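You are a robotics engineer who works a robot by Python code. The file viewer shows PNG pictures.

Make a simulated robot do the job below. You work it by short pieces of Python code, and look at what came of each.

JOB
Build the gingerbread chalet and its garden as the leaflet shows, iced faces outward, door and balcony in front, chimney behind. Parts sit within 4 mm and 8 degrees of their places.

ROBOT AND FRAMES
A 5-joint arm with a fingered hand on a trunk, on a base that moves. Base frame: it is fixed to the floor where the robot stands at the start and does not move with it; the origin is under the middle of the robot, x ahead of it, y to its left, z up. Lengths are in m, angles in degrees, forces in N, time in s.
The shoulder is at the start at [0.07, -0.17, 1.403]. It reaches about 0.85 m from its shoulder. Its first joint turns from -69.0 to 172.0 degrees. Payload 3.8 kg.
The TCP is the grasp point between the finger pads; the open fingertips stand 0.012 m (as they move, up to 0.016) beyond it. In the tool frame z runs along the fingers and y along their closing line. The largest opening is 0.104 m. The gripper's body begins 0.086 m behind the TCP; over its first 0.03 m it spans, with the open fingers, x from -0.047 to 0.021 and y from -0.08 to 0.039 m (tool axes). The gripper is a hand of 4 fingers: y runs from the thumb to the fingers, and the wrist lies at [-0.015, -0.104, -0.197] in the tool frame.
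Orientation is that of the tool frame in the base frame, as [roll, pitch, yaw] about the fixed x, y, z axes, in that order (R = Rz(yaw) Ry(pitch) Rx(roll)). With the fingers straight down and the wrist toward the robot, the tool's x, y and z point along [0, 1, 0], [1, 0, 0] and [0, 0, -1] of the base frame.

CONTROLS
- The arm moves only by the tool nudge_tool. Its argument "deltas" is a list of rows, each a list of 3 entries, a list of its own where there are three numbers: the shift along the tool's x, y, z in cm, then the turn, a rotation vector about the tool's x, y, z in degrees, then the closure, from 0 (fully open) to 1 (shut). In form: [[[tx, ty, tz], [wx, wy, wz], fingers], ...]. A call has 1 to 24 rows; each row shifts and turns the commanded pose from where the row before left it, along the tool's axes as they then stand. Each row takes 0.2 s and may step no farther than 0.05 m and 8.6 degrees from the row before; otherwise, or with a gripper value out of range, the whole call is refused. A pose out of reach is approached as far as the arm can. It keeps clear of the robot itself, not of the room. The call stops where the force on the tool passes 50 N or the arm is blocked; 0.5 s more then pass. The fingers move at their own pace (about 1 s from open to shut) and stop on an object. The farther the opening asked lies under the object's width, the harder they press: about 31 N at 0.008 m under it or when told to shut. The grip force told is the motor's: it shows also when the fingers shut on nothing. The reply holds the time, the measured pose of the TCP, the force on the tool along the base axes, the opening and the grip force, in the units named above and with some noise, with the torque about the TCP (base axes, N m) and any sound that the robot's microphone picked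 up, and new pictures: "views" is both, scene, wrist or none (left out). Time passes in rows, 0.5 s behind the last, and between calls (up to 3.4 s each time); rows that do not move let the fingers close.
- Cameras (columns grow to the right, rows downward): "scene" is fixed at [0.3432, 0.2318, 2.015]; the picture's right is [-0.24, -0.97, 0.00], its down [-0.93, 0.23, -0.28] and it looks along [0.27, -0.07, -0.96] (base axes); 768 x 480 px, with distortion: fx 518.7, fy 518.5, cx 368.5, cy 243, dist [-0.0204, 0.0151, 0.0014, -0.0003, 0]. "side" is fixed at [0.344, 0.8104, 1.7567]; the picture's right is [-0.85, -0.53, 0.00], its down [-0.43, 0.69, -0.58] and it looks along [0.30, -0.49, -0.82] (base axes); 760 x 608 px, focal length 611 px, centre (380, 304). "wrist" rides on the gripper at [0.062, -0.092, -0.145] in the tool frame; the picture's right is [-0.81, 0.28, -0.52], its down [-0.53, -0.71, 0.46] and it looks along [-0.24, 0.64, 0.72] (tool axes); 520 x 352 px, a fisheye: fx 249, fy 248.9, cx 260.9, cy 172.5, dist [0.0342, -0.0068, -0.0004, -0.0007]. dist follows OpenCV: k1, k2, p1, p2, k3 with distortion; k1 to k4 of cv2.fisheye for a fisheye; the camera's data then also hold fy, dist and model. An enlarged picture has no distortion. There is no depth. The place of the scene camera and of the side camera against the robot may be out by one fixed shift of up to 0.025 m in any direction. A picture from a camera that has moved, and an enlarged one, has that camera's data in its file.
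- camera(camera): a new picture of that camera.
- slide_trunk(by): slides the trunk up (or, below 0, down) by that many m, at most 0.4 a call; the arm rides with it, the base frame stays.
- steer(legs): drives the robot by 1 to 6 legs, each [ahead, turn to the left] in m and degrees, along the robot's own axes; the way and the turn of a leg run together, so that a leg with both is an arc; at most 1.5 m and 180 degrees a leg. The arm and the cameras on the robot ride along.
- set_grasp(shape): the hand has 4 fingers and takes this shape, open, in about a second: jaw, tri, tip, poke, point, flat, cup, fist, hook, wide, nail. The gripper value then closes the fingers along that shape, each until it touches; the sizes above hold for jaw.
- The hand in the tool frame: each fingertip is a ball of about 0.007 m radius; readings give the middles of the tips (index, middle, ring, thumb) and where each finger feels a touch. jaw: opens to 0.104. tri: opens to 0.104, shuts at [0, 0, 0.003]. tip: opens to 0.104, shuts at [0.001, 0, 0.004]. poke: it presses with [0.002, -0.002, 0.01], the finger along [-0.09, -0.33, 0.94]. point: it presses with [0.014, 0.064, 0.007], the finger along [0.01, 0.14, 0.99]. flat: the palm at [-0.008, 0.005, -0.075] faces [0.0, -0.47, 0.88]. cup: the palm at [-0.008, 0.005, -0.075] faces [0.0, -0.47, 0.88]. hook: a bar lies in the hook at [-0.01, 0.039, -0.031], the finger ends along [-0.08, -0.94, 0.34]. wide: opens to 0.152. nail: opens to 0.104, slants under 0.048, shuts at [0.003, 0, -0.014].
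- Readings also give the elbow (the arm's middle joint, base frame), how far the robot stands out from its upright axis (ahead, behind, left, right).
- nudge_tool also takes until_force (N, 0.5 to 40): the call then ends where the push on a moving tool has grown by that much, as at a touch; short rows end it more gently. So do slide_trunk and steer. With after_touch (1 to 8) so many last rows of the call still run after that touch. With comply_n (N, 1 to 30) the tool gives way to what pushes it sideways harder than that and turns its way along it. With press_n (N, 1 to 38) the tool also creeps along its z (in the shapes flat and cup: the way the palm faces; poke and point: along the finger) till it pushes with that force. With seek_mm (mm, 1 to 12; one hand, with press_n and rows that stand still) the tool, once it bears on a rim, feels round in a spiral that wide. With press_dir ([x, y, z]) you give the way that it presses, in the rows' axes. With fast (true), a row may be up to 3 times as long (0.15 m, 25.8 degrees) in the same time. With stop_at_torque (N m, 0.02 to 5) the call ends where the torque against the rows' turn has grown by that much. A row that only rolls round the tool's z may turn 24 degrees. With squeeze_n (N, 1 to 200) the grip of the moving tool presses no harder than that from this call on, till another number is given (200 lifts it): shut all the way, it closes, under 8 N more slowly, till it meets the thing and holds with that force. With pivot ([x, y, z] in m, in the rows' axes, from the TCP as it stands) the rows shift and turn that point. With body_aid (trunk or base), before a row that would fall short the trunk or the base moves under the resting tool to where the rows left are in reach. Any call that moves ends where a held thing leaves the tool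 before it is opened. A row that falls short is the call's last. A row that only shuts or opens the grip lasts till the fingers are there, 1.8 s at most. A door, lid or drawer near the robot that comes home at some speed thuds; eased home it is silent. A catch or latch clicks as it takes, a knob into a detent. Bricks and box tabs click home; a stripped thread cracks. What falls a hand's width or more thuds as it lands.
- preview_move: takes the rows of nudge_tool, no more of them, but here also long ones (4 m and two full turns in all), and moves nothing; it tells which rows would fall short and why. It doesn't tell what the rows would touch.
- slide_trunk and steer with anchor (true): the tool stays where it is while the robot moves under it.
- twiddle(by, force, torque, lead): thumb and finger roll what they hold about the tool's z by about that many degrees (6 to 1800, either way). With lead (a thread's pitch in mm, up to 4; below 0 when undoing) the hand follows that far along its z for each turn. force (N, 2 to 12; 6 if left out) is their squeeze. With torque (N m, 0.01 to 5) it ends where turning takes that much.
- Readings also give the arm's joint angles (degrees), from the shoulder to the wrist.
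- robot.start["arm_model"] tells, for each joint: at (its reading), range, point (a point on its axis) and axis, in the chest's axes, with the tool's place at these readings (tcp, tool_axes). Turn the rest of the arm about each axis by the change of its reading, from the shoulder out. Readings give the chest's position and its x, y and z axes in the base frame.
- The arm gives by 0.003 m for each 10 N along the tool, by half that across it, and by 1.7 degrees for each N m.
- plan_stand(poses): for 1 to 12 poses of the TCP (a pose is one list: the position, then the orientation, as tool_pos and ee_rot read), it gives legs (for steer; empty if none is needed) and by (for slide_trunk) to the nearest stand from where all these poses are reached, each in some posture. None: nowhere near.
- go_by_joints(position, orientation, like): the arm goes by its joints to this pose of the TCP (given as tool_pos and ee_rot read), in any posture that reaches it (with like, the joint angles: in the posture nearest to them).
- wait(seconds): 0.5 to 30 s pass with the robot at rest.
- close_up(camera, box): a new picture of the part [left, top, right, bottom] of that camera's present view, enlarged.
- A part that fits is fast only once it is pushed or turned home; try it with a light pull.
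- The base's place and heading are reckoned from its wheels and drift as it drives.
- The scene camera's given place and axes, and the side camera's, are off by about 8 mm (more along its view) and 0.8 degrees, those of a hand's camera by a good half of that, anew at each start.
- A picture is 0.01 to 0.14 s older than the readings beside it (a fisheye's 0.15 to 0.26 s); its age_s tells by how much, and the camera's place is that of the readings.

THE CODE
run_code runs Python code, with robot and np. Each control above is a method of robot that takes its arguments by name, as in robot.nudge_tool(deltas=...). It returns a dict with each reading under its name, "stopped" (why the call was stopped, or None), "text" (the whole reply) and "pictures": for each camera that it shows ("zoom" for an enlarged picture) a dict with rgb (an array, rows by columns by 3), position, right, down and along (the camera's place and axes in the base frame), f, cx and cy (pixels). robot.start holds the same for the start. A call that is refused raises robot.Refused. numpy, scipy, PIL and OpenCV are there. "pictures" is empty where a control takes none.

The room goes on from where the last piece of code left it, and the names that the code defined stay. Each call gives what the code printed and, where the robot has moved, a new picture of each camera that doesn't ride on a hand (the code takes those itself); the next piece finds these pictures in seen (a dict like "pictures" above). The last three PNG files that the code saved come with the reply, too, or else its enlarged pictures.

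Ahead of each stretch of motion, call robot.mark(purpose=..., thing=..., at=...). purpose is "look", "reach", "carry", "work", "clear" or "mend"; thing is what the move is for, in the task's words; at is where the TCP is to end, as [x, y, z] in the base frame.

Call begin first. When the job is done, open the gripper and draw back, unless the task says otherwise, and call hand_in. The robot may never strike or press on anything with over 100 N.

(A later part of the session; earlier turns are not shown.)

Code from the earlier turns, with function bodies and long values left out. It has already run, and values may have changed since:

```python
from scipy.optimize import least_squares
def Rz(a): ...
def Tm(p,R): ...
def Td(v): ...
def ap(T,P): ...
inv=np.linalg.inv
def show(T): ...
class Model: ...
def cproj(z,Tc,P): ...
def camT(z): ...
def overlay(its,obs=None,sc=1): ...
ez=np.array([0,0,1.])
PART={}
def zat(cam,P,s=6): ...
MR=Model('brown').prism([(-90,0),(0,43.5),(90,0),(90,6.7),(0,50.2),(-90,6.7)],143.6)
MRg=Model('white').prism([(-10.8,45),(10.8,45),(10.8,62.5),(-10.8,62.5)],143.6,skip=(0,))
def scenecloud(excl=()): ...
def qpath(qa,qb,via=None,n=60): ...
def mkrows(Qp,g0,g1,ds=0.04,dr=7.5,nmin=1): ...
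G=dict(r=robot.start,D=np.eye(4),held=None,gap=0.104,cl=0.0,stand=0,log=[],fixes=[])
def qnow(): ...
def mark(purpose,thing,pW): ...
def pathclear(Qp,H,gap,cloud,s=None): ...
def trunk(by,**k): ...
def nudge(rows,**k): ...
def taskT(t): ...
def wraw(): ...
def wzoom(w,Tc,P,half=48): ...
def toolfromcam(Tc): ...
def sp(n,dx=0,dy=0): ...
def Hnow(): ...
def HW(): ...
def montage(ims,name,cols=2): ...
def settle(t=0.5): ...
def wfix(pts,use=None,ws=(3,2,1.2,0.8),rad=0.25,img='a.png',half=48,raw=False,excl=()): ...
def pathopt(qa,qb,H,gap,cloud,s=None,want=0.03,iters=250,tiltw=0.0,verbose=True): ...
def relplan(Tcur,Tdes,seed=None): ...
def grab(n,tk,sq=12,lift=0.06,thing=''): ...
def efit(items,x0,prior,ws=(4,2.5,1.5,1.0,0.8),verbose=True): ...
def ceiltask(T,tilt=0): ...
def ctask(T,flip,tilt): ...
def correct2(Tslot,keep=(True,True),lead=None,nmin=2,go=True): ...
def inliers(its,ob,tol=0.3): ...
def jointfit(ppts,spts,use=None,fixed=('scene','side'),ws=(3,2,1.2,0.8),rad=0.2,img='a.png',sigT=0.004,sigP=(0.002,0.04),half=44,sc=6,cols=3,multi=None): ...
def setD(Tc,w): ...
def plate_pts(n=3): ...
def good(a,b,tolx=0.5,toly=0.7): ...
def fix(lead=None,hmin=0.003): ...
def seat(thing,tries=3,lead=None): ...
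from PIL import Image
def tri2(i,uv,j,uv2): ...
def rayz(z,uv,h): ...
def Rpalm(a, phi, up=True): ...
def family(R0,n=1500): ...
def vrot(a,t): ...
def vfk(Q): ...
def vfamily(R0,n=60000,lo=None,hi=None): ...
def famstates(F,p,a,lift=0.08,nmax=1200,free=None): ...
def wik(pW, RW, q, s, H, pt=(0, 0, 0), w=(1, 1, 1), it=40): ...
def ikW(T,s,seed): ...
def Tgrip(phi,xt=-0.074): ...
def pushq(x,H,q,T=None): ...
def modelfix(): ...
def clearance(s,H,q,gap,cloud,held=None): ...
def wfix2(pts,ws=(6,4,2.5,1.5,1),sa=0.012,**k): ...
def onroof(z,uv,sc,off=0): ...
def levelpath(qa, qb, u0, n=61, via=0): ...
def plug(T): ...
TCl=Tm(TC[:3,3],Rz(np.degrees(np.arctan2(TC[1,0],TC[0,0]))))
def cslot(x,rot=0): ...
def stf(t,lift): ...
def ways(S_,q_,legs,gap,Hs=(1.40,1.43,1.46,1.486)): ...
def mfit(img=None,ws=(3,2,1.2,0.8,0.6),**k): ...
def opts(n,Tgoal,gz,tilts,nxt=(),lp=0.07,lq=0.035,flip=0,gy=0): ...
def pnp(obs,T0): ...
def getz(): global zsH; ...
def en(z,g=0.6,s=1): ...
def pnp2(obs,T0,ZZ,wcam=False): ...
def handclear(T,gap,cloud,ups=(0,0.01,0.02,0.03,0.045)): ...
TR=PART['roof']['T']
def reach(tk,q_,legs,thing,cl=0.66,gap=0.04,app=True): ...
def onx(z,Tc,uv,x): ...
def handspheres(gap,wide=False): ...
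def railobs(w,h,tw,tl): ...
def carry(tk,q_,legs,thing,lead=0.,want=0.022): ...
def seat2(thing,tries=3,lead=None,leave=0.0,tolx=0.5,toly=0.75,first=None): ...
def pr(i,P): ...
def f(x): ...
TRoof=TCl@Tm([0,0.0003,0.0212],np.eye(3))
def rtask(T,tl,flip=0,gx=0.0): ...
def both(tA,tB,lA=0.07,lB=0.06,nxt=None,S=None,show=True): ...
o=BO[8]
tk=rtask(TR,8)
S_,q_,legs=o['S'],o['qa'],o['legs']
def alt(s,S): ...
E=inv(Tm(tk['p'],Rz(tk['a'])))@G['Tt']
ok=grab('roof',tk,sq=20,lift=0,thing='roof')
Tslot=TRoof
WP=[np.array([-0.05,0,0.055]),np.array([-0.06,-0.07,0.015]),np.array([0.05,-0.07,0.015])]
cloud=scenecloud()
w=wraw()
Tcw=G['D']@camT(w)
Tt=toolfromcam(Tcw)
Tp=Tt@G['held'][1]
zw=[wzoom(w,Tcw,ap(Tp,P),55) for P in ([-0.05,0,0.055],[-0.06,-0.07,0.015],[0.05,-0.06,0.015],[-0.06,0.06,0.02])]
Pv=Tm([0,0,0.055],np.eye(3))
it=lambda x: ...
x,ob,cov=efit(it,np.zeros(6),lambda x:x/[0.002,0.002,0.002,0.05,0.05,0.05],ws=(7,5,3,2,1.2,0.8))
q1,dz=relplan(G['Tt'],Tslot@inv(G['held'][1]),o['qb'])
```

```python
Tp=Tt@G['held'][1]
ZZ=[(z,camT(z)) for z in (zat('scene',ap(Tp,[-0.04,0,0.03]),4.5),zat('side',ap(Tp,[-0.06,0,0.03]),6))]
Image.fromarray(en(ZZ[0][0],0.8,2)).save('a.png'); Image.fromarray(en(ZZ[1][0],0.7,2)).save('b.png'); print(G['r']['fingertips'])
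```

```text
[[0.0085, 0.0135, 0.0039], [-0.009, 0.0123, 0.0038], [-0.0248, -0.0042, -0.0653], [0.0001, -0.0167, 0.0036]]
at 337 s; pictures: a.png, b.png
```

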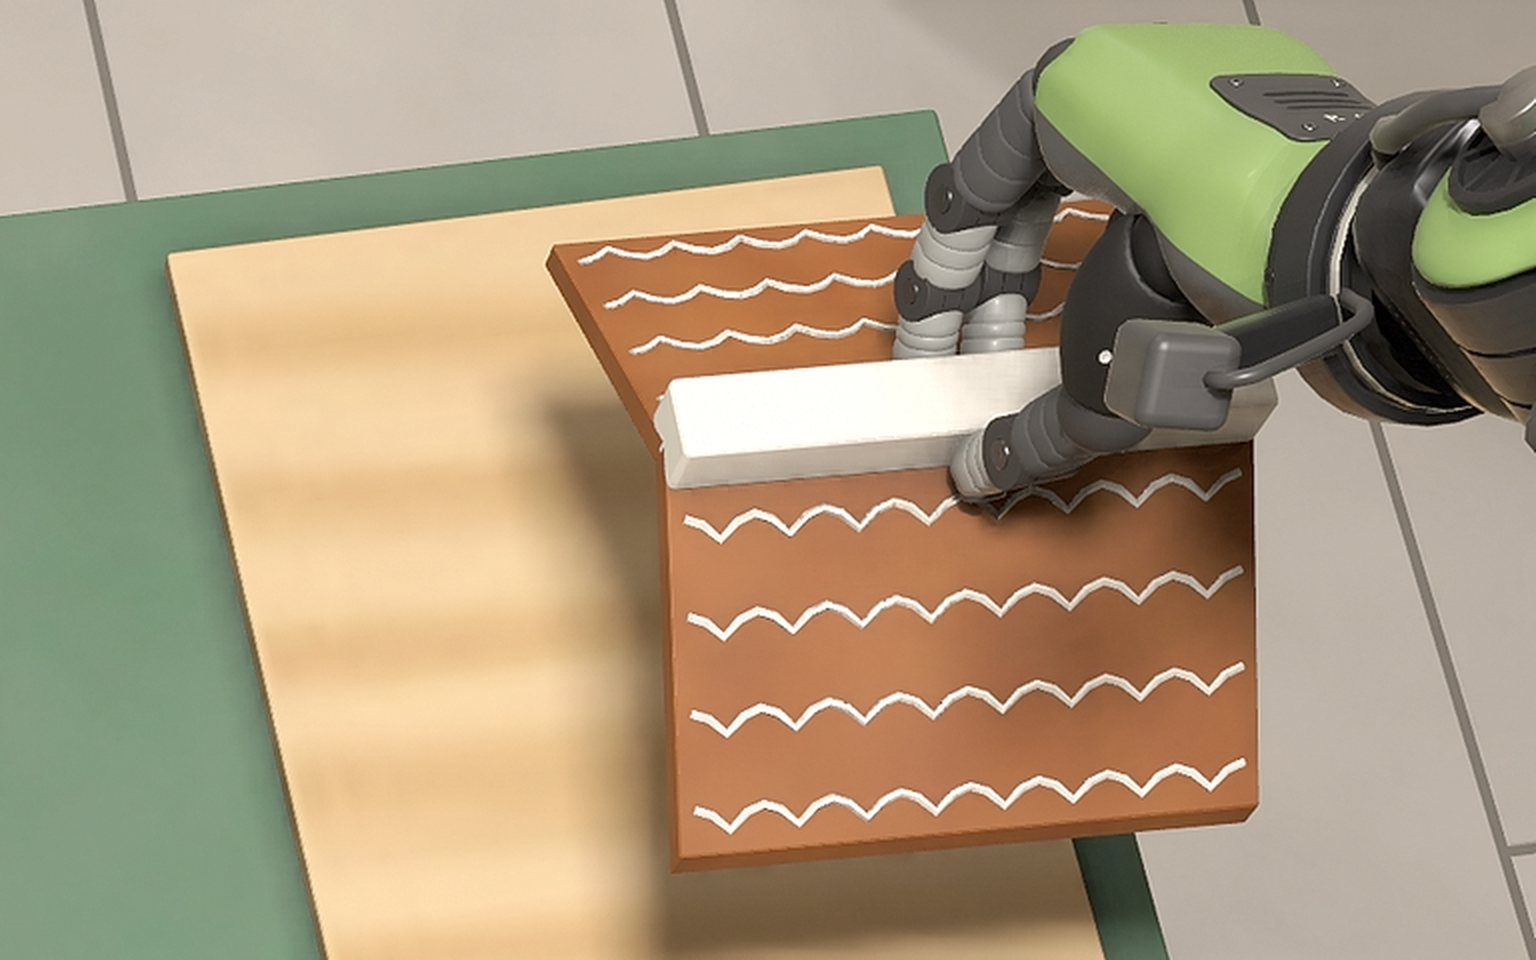

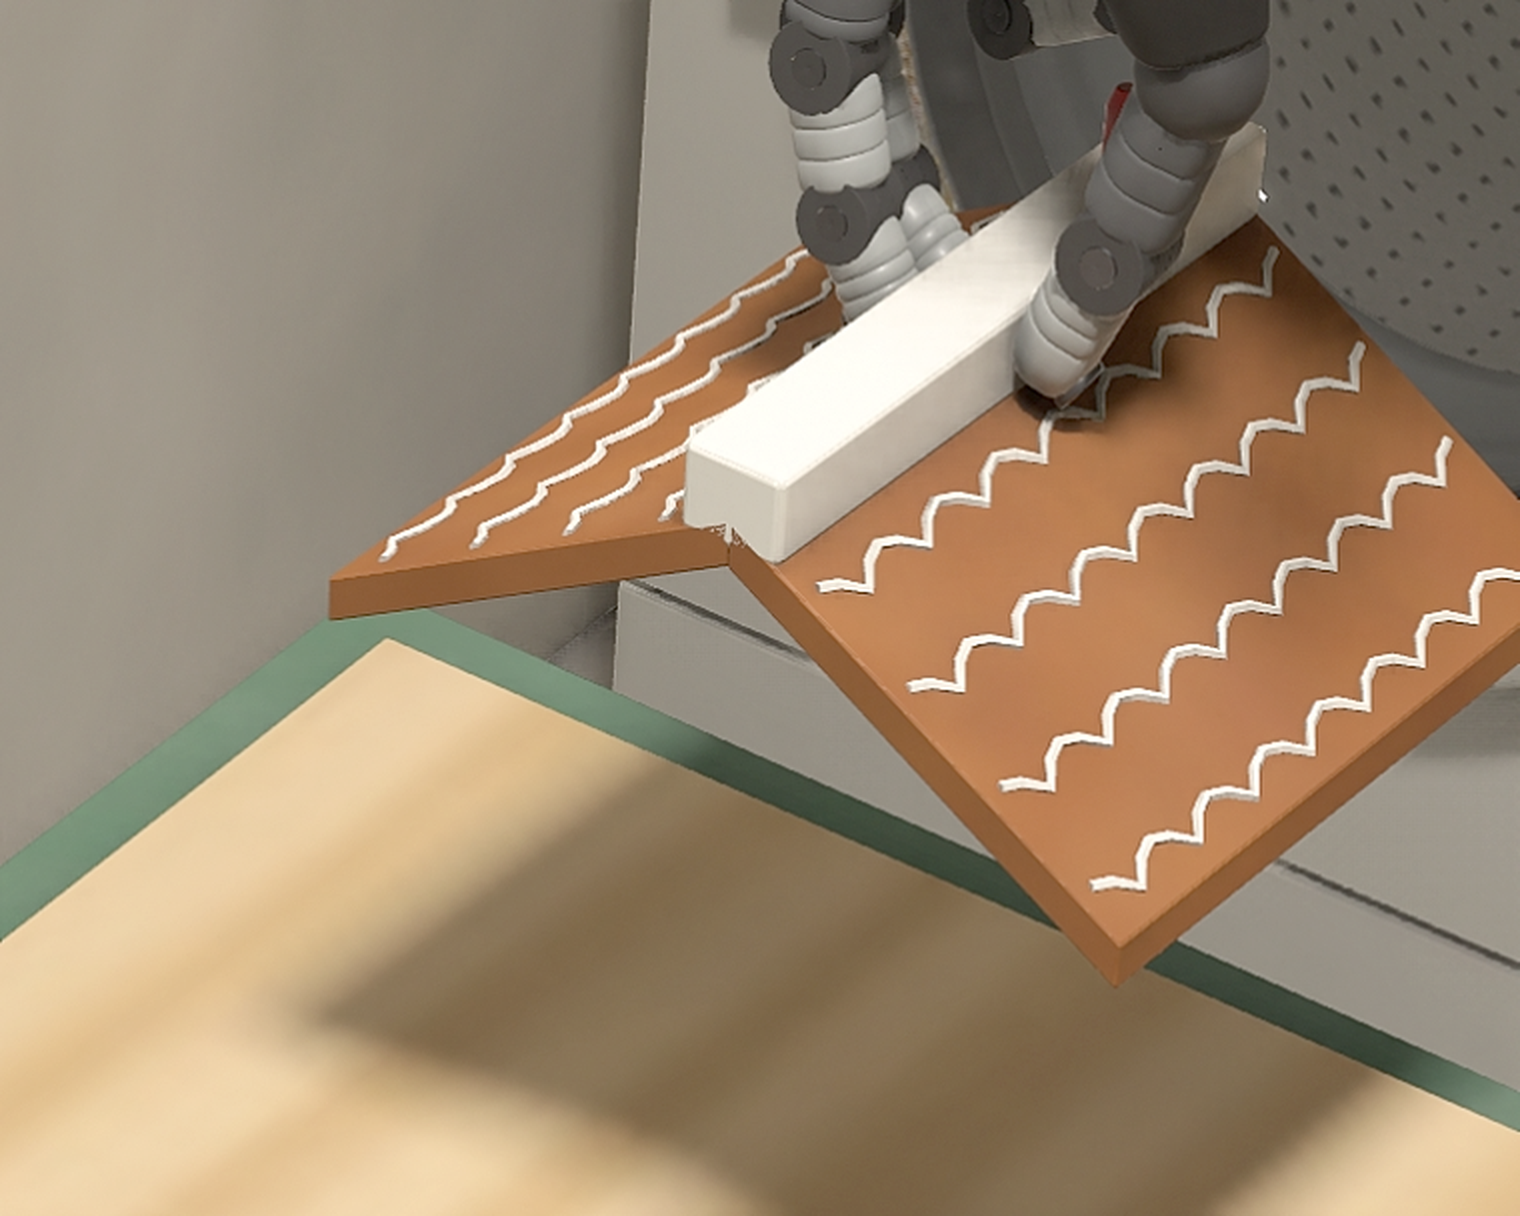

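```python
ZA=ZZ+[(z,Tcw) for z in zw]
def robs(W,Ha,tv,r,Ht,dW):
    L=72; zj=Ha+tv-r*Ha/W; h=lambda u,v:(u/2-0.25,v/2-0.25)
    return [(0,(-L,W+dW,tv),h(555,244)),(0,(-L,W,0),h(546,262)),(0,(-L,-W-dW,tv),h(679,856)),(0,(-L,-W,0),h(672,872)),(0,(L,-W-dW,tv),h(1258,803)),(0,(L,-W,0),h(1247,820)),(0,(-L,r,Ht),h(670,380)),(0,(-L,-r,Ht),h(687,455)),(0,(-L,-r,zj),h(668,488)),
    (1,(-L,W+dW,tv),h(330,580)),(1,(-L,W,0),h(329,619)),(1,(-L,-W-dW,tv),h(1121,947)),(1,(-L,-W,0),h(1117,988)),(1,(-L,0,Ha),h(729,564)),(1,(-L,r,Ht),h(688,440)),(1,(-L,-r,Ht),h(784,485)),(1,(-L,-r,zj),h(778,562)),(1,(-L,r,zj),h(685,522)),(1,(L,-r,Ht),h(1266,130)),
    (3,(-L,-W-dW,tv),(213,275)),(2,(-L,-r,Ht),(131,218)),(2,(-L,r,Ht),(196,131)),(2,(-L,W+dW,tv),(314,50)),(2,(-L,-r,zj),(120,265)),(4,(L,-r,zj),(452,131))]
def f(x):
    o=[]
    for i,P,uv in robs(*x[9:]):
        z,Tc=ZA[i]; X=ap(Tp@Td(x[:6]),np.array([P])/1000)
        if i>=2: Tc=Tm(Tc[:3,3]+x[6:9],Tc[:3,:3])
        o.append((cproj(z,Tc,X)[0]-uv)/z['f']*np.linalg.norm(X-Tc[:3,3])*1000)
    return np.r_[np.concatenate(o),x[6:9]/0.02]
s=least_squares(f,np.r_[np.zeros(9),90,43.5,6.7,11,62.5,0]); print(s.fun.round(1)); print(s.x[:3]*1000,np.degrees(s.x[3:6]),s.x[6:9]*1000,s.x[9:])
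```

```text
[-0.3  0.2 -0.1  0.4  0.4 -0.2 -0.2  0.   0.4  0.6 -0.2  0.6  0.3 -0.2 -0.1 -0.7  0.2 -0.   0.1 -0.6 -0.  -0.2 -0.2 -0.3 -0.2 -0.1 -0.1 -0.5 -0.   0.3 -0.4 -0.2 -0.4  0.8 -0.4  0.4  0.9  0.4  0.4
  0.2 -0.3  0.4 -0.3  0.  -0.6 -0.1 -0.2  0.5  0.8 -1.1 -0.1  0.   0. ]
[ 0.2525 -0.0456 -0.1891] [ 0.9059 -0.0469  0.1902] [-1.4517  0.6363  0.9138] [86.9063 45.2995  8.1765  9.9657 63.3786 -0.1866]
at 337 s; pictures: none, as the robot has not moved
```

```python
W_,Ha_,tv_=86.9,45.2,8.1
MRold=MR
MR=Model('brown').prism([(-W_,0),(0,Ha_),(W_,0),(W_,tv_),(0,Ha_+tv_),(-W_,tv_)],143.6)
print([ (np.round(a*1000).tolist(),np.round(b*1000).tolist()) for a,b,*_ in MRg.E], MRg.col)
MRg=Model(MRg.col).prism([(-9.9,48),(9.9,48),(9.9,63.3),(-9.9,63.3)],143.6,skip=(0,))
PART['roof']['M']=MR; Tp=Tp@Td(s.x[:6]); Tt2=Tm(Tt[:3,3]+s.x[6:9],Tt[:3,:3]); G['held']=(MR,inv(Tt2)@Tp); G['Tg0']=G['held'][1].copy(); G['Tt']=Tt2; G['D']=Tm(s.x[6:9],np.eye(3))@G['D']
TRoof=TCl@Tm([0,0.0003,0.0198],np.eye(3)); Tslot=TRoof
q1,dz=relplan(G['Tt'],Tslot@inv(G['held'][1]),o['qb']); print(q1,dz); Qp=pathopt(qnow(),q1,HW(),0.022,cloud,want=0.03,iters=300); assert pathclear(Qp,HW(),0.022,cloud)[0]>0.02
r=nudge(mkrows(Qp,1,1.0)); settle()
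SP=[sp('s_cow1'),sp('s_tree3')]; USE=('plate','ceil','rail')
jointfit(WP,SP,use=USE,ws=(5,3,2,1.2,0.8),img='a.png',rad=0.3,sc=4.5,multi=False); print(G['inl'],show(inv(Tslot)@G['Tp']))
```

```text
[([-72.0, 11.0, 45.0], [-72.0, 11.0, 62.0]), ([72.0, 11.0, 45.0], [72.0, 11.0, 62.0]), ([-72.0, 11.0, 62.0], [72.0, 11.0, 62.0]), ([-72.0, 11.0, 62.0], [-72.0, -11.0, 62.0]), ([72.0, 11.0, 62.0], [72.0, -11.0, 62.0]), ([-72.0, -11.0, 62.0], [72.0, -11.0, 62.0]), ([-72.0, -11.0, 62.0], [-72.0, -11.0, 45.0]), ([72.0, -11.0, 62.0], [72.0, -11.0, 45.0])] white
[-53.3237  96.4685  72.9448  34.631   86.0072] -0.07716180675045625
  path via [-1.  2. -0.  1.  9.  1. -3. -0. -3. -1.] pen 0.000 (np.float64(0.03), 'part-g1')
 t 339.9  F [0.8, -0.2, -2.4] gap 0.0155 grip 20.2 q [-53.4  96.6  73.   34.3  85.9] H 1.486 [8.8, 9.3, None, -11.9] 
 t 340.4  F [0.11, -0.1, -2.37] gap 0.0155 grip 20.7 q [-53.4  96.5  73.   34.5  86. ] H 1.486 [9.0, 8.7, None, -11.7] 
  edges wrH:35 0.37 scH:378 0.19 siH:522 0.13 wr:660 0.12 sc:79 0.62 si:133 0.32
  inl 0.60 dtool [-1.2 -1.  -0.8] dgrip [-1.9 -0.3  0.8] [-0.8 -0.4  0.4] sd [0.06 0.07 0.09] [0.04 0.05 0.04]
  in tool p [-5.2 -2.8 60.7] mm rpy [178.7    8.14 179.76]
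0.5956404604457507 p [-4.  -0.4 78.9] mm rpy [-0.8  -0.4   0.71]
at 340 s; pictures: scene, side, a.png
```

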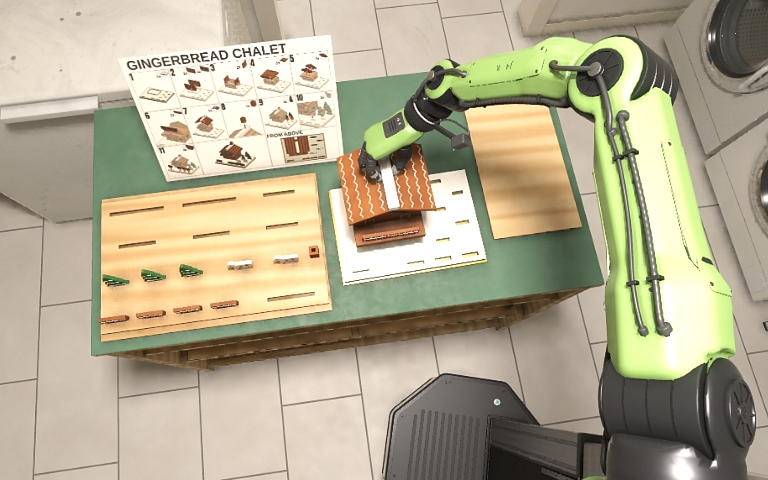

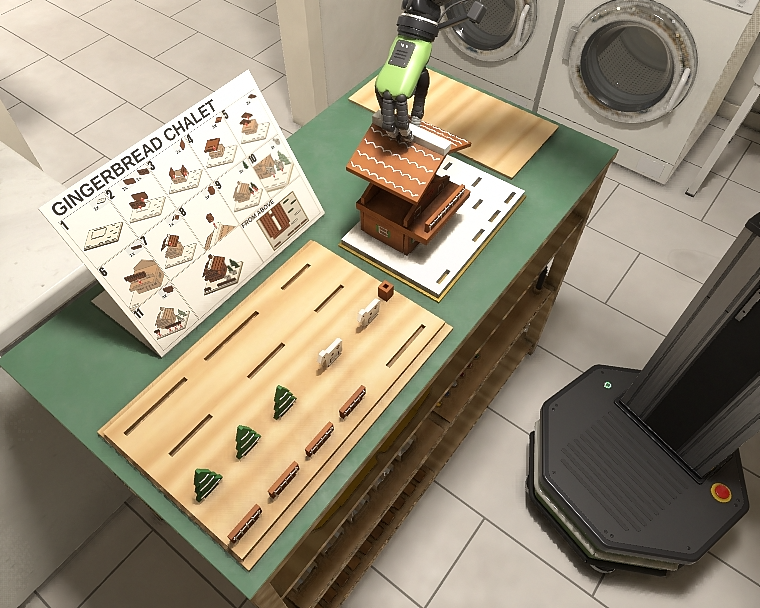

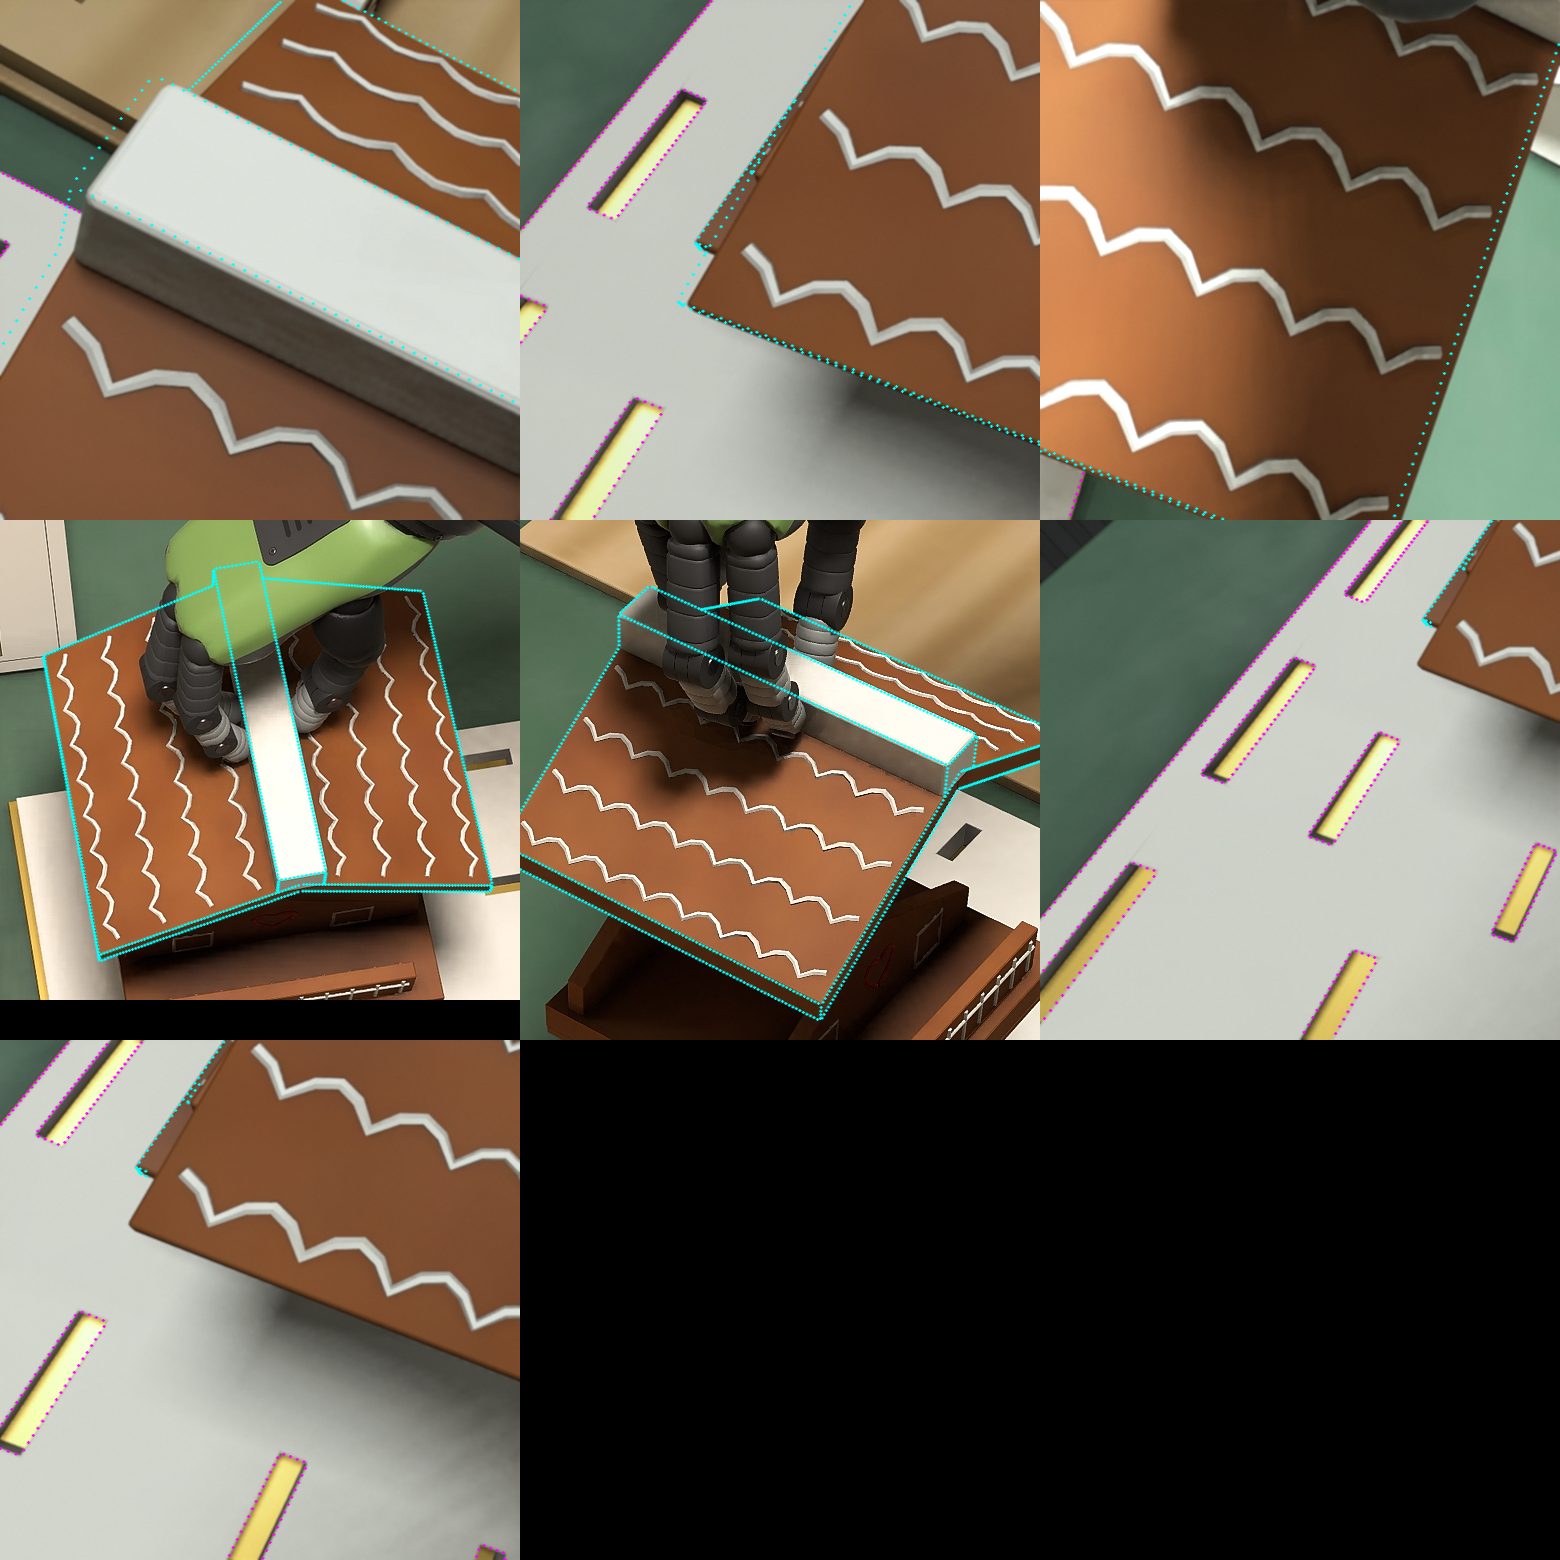

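```python
Tg=G['held'][1]@Tm([0.0008,0,0],np.eye(3)); q1,dz=relplan(G['Tt'],Tslot@inv(Tg)); print(q1,dz); assert dz<-0.05
nudge(mkrows(qpath(qnow(),q1,n=8),1,1.0,nmin=2)); trunk(dz+0.014); settle()
jointfit(WP,SP,use=USE,ws=(4,3,2,1.2,0.8),img='a.png',rad=0.3,sc=4.5,multi=False); print(G['inl'],show(inv(Tslot)@G['Tp']))
```

```text
[-52.6725  95.8391  72.1101  35.4884  86.2996] -0.0819366693478758
 t 341.3  F [-0.2, -1.0, -1.9] gap 0.0155 grip 20.0 q [-52.8  96.   72.   35.7  86.5] H 1.486 [8.9, 9.1, None, -11.7] 
 t 342.6  F [0.7, 0.0, -2.1] gap 0.0158 grip 20.3 q [-52.7  96.   71.8  35.8  86.4] H 1.418 [8.8, 9.2, None, -11.5] 
 t 343.1  F [0.1, 0.36, -2.13] gap 0.0158 grip 19.9 q [-52.8  96.   71.9  35.8  86.4] H 1.418 [8.8, 9.0, None, -12.0] 
  edges wrH:139 0.09 scH:375 0.19 siH:521 0.09 wr:643 0.08 sc:83 0.38 si:130 0.38
  inl 0.66 dtool [-1.4 -0.2 -0.5] dgrip [ 0.7  0.2 -0.1] [0.4 0.7 0.5] sd [0.05 0.06 0.08] [0.04 0.05 0.03]
  in tool p [-5.8 -2.6 60.7] mm rpy [179.06   7.44 179.26]
0.6600287907869482 p [-0.9 -0.5 14.1] mm rpy [0.4  0.79 0.73]
at 343 s; pictures: scene, side, a.png
```

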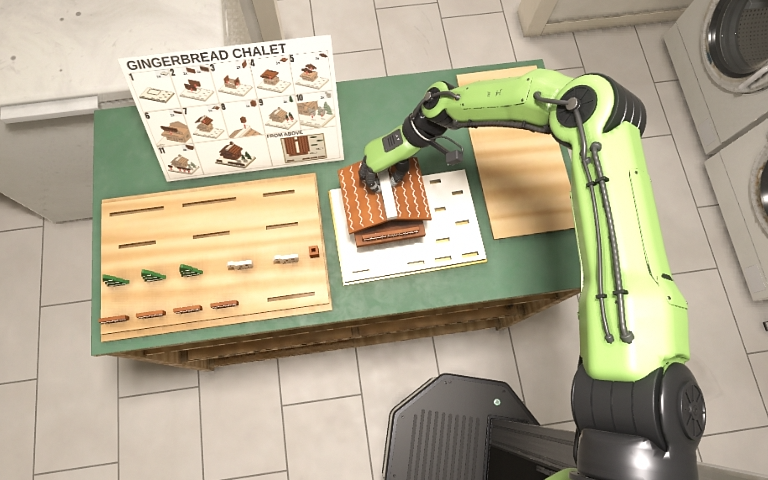

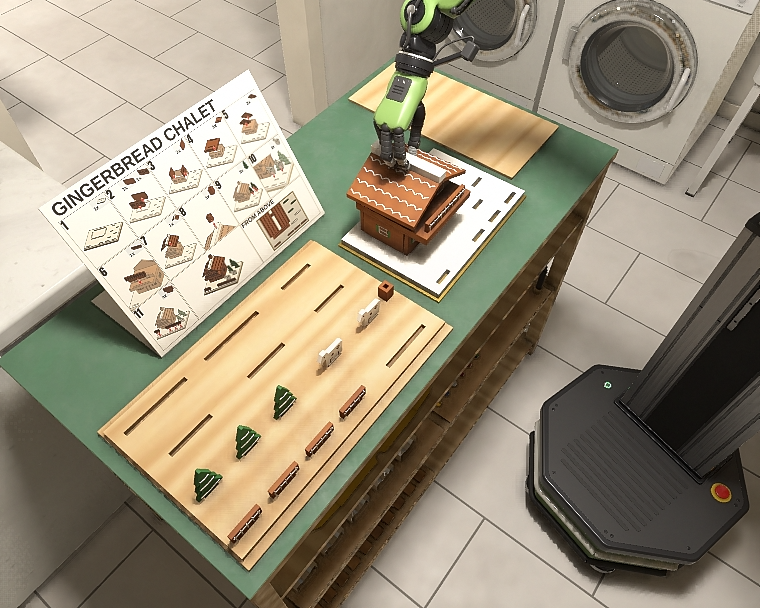

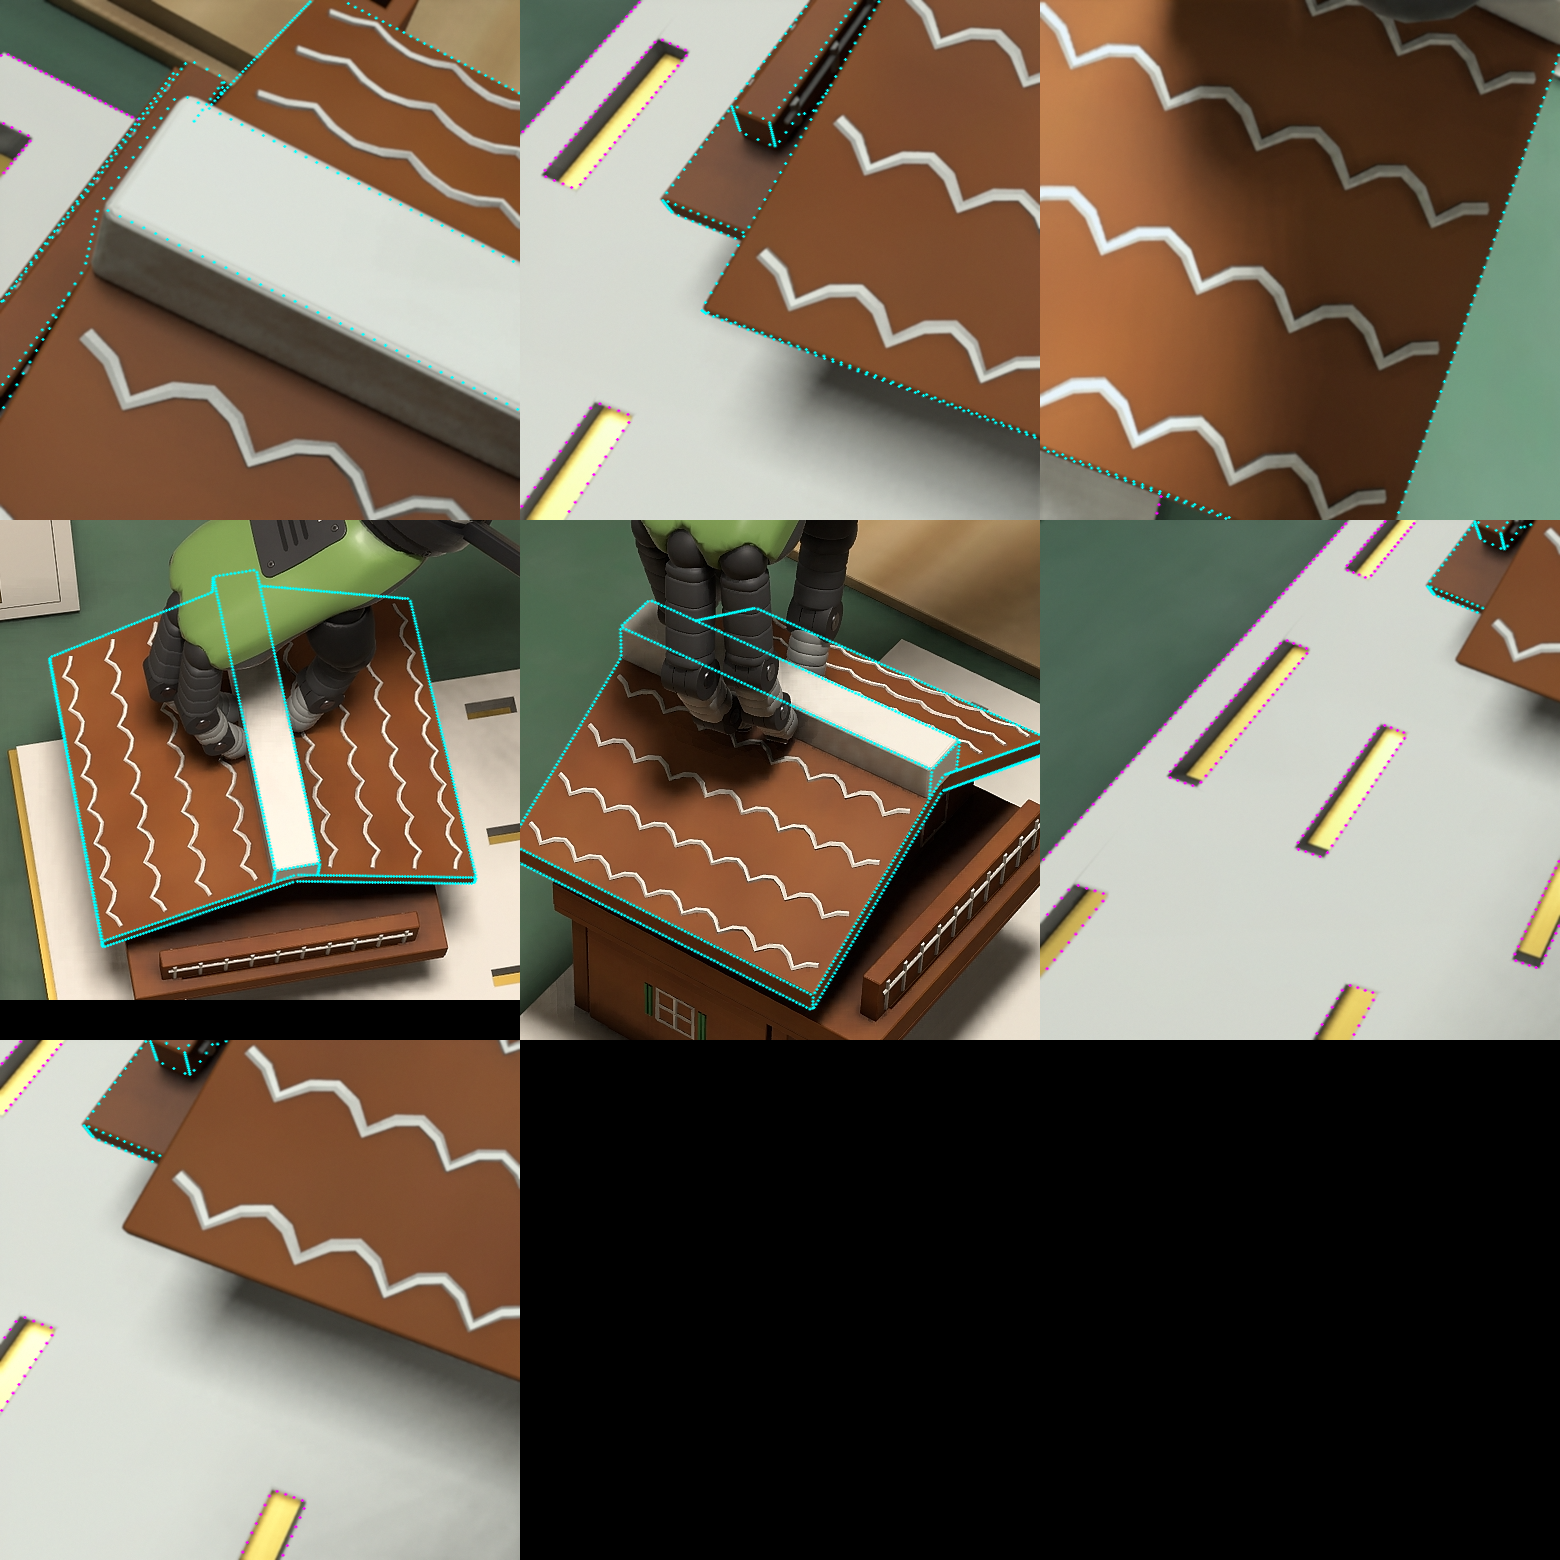

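```python
E=inv(Tslot)@G['Tp']; H0=Hnow(); mark('carry','roof',G['Tt'][:3,3]-E[2,3]*ez)
r=trunk(-(E[2,3]+0.002),until_force=3); print('sank',H0-Hnow()); settle()
jointfit(WP,SP,use=USE,ws=(4,3,2,1.2,0.8),img='a.png',rad=0.3,sc=4.5,multi=False); print(G['inl'],show(inv(Tslot)@G['Tp']))
```

```text
t 344.7 STOP the force on the tool changed by as much as was asked; the commanded pose is now the measured one F [-0.5, 0.1, -0.5] gap 0.0159 grip 20.2 q [-52.8  96.   72.   35.6  86.4] H 1.407 [8.7, 9.1, None, -12.3] 
sank 0.01100000000000012
 t 345.2  F [0.19, 0.21, -2.09] gap 0.0157 grip 19.8 q [-52.8  96.   71.9  35.8  86.4] H 1.407 [8.9, 9.0, None, -11.4] 
  edges wrH:140 0.09 scH:373 0.15 siH:471 0.08 wr:610 0.09 sc:80 0.44 si:131 0.27
  inl 0.72 dtool [0.  1.8 2.1] dgrip [ 0.7  0.  -0. ] [ 0.1 -0.7 -0.1] sd [0.05 0.06 0.08] [0.04 0.05 0.03]
  in tool p [-6.5 -2.5 60.6] mm rpy [179.16   8.12 179.38]
0.716255442670537 p [-0.6 -0.5  3.3] mm rpy [0.43 0.05 0.58]
at 345 s; pictures: scene, side, a.png
```

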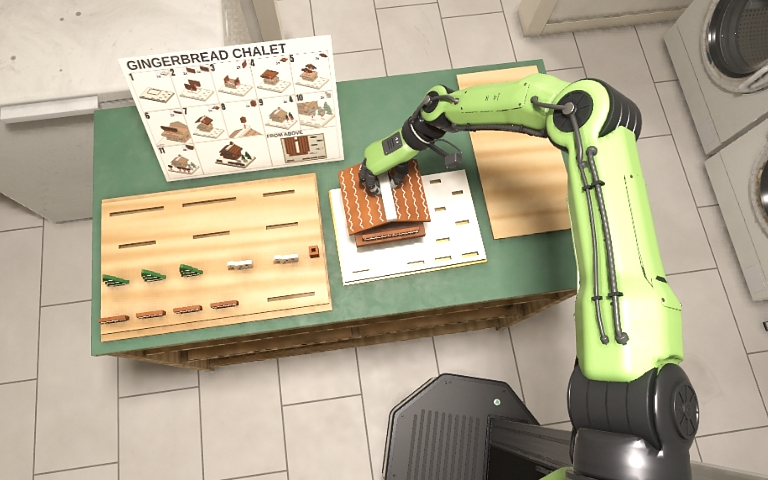

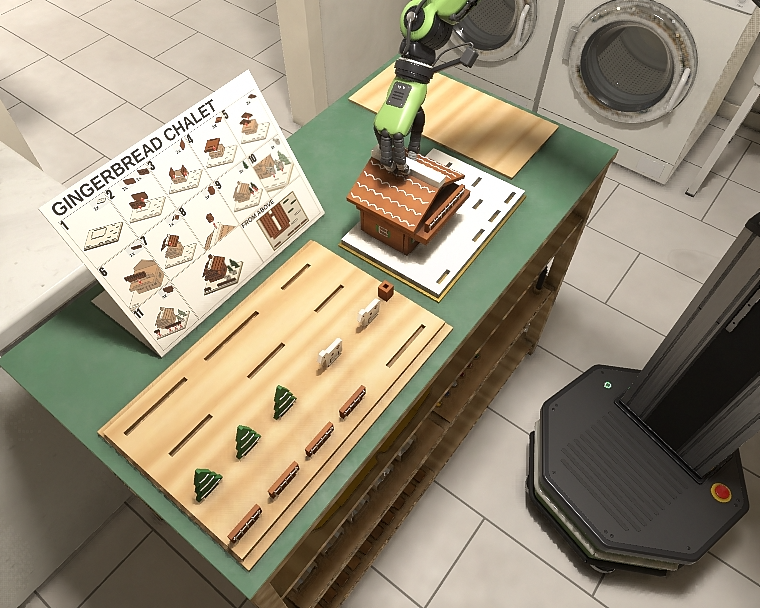

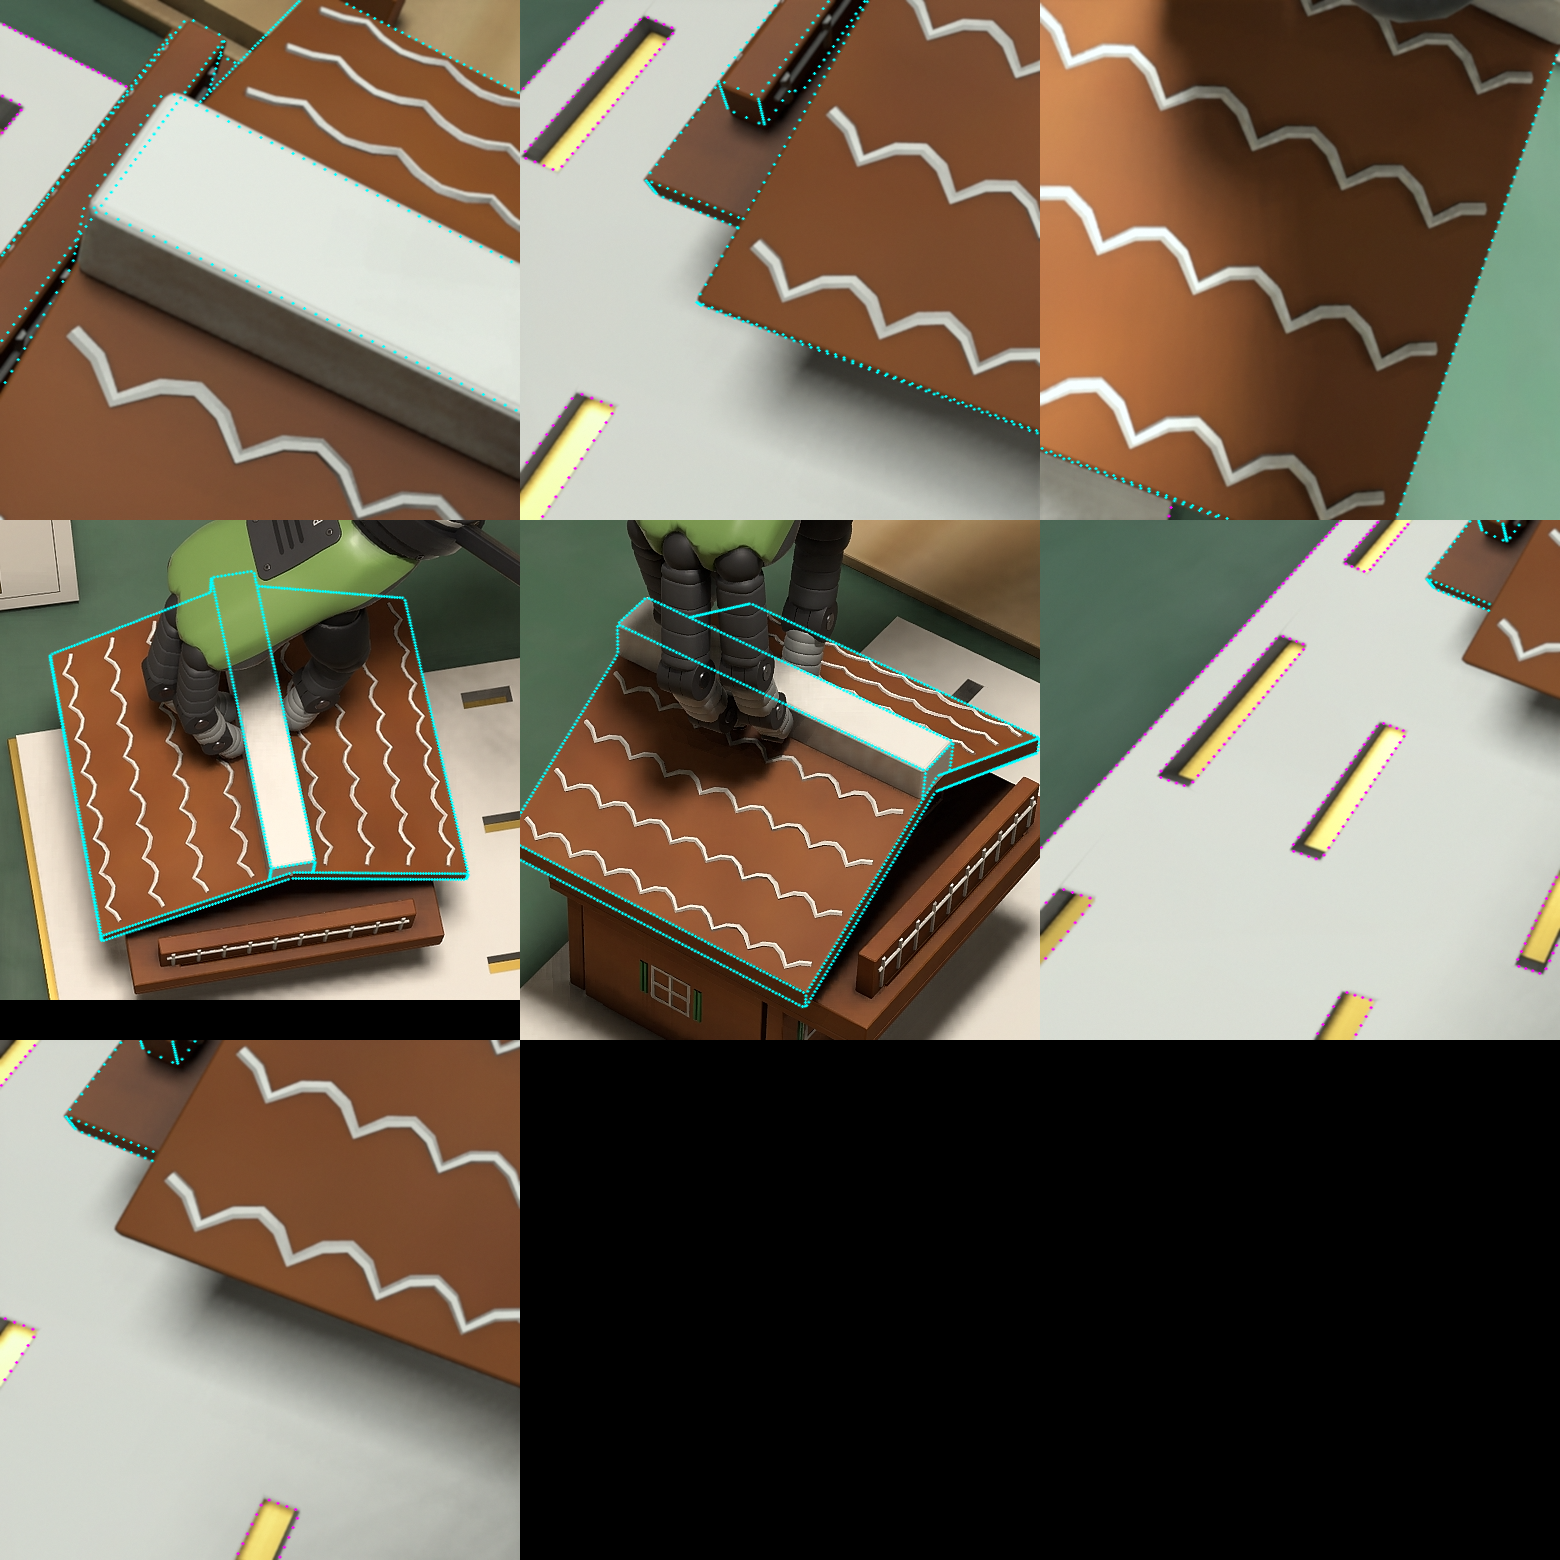

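```python
H0=Hnow(); r=trunk(-0.003,until_force=4); print('sank',H0-Hnow()); settle(); print(G['r']['moment'])
jointfit(WP,SP,use=USE,ws=(3,2,1.2,0.8),img=None,rad=0.3,sc=4.5,multi=False); print(G['inl'],show(inv(Tslot)@G['Tp']))
zs=[zat('side',ap(Tslot,[-0.06,0.03,0.01]),10),zat('scene',ap(Tslot,[-0.06,0.0,0.01]),8)]; montage([en(z,0.45) for z in zs],'a.png')
```

```text
t 346.1 STOP the force on the tool changed by as much as was asked; the commanded pose is now the measured one F [-0.7, 0.9, -2.9] gap 0.0157 grip 20.5 q [-52.8  96.1  71.8  35.9  86.5] H 1.407 [9.5, 9.1, None, -12.1] 
sank 0.0
 t 346.6  F [0.23, 0.31, -2.0] gap 0.0156 grip 19.8 q [-52.8  96.   72.   35.6  86.4] H 1.407 [9.2, 9.1, None, -11.5] 
[-0.01, -0.01, -0.01]
  edges wrH:145 0.05 scH:373 0.15 siH:463 0.10 wr:614 0.08 sc:80 0.40 si:128 0.24
  inl 0.68 dtool [ 0.1 -0.7 -1. ] dgrip [ 0.1  0.1 -0.1] [ 0.1 -0.1 -0.2] sd [0.04 0.06 0.08] [0.04 0.05 0.03]
  in tool p [-6.6 -2.4 60.8] mm rpy [179.32   8.22 179.6 ]
0.6841723136495643 p [-0.8 -0.3  3.1] mm rpy [ 0.55 -0.14  0.39]
at 347 s; pictures: scene, side, a.png
```

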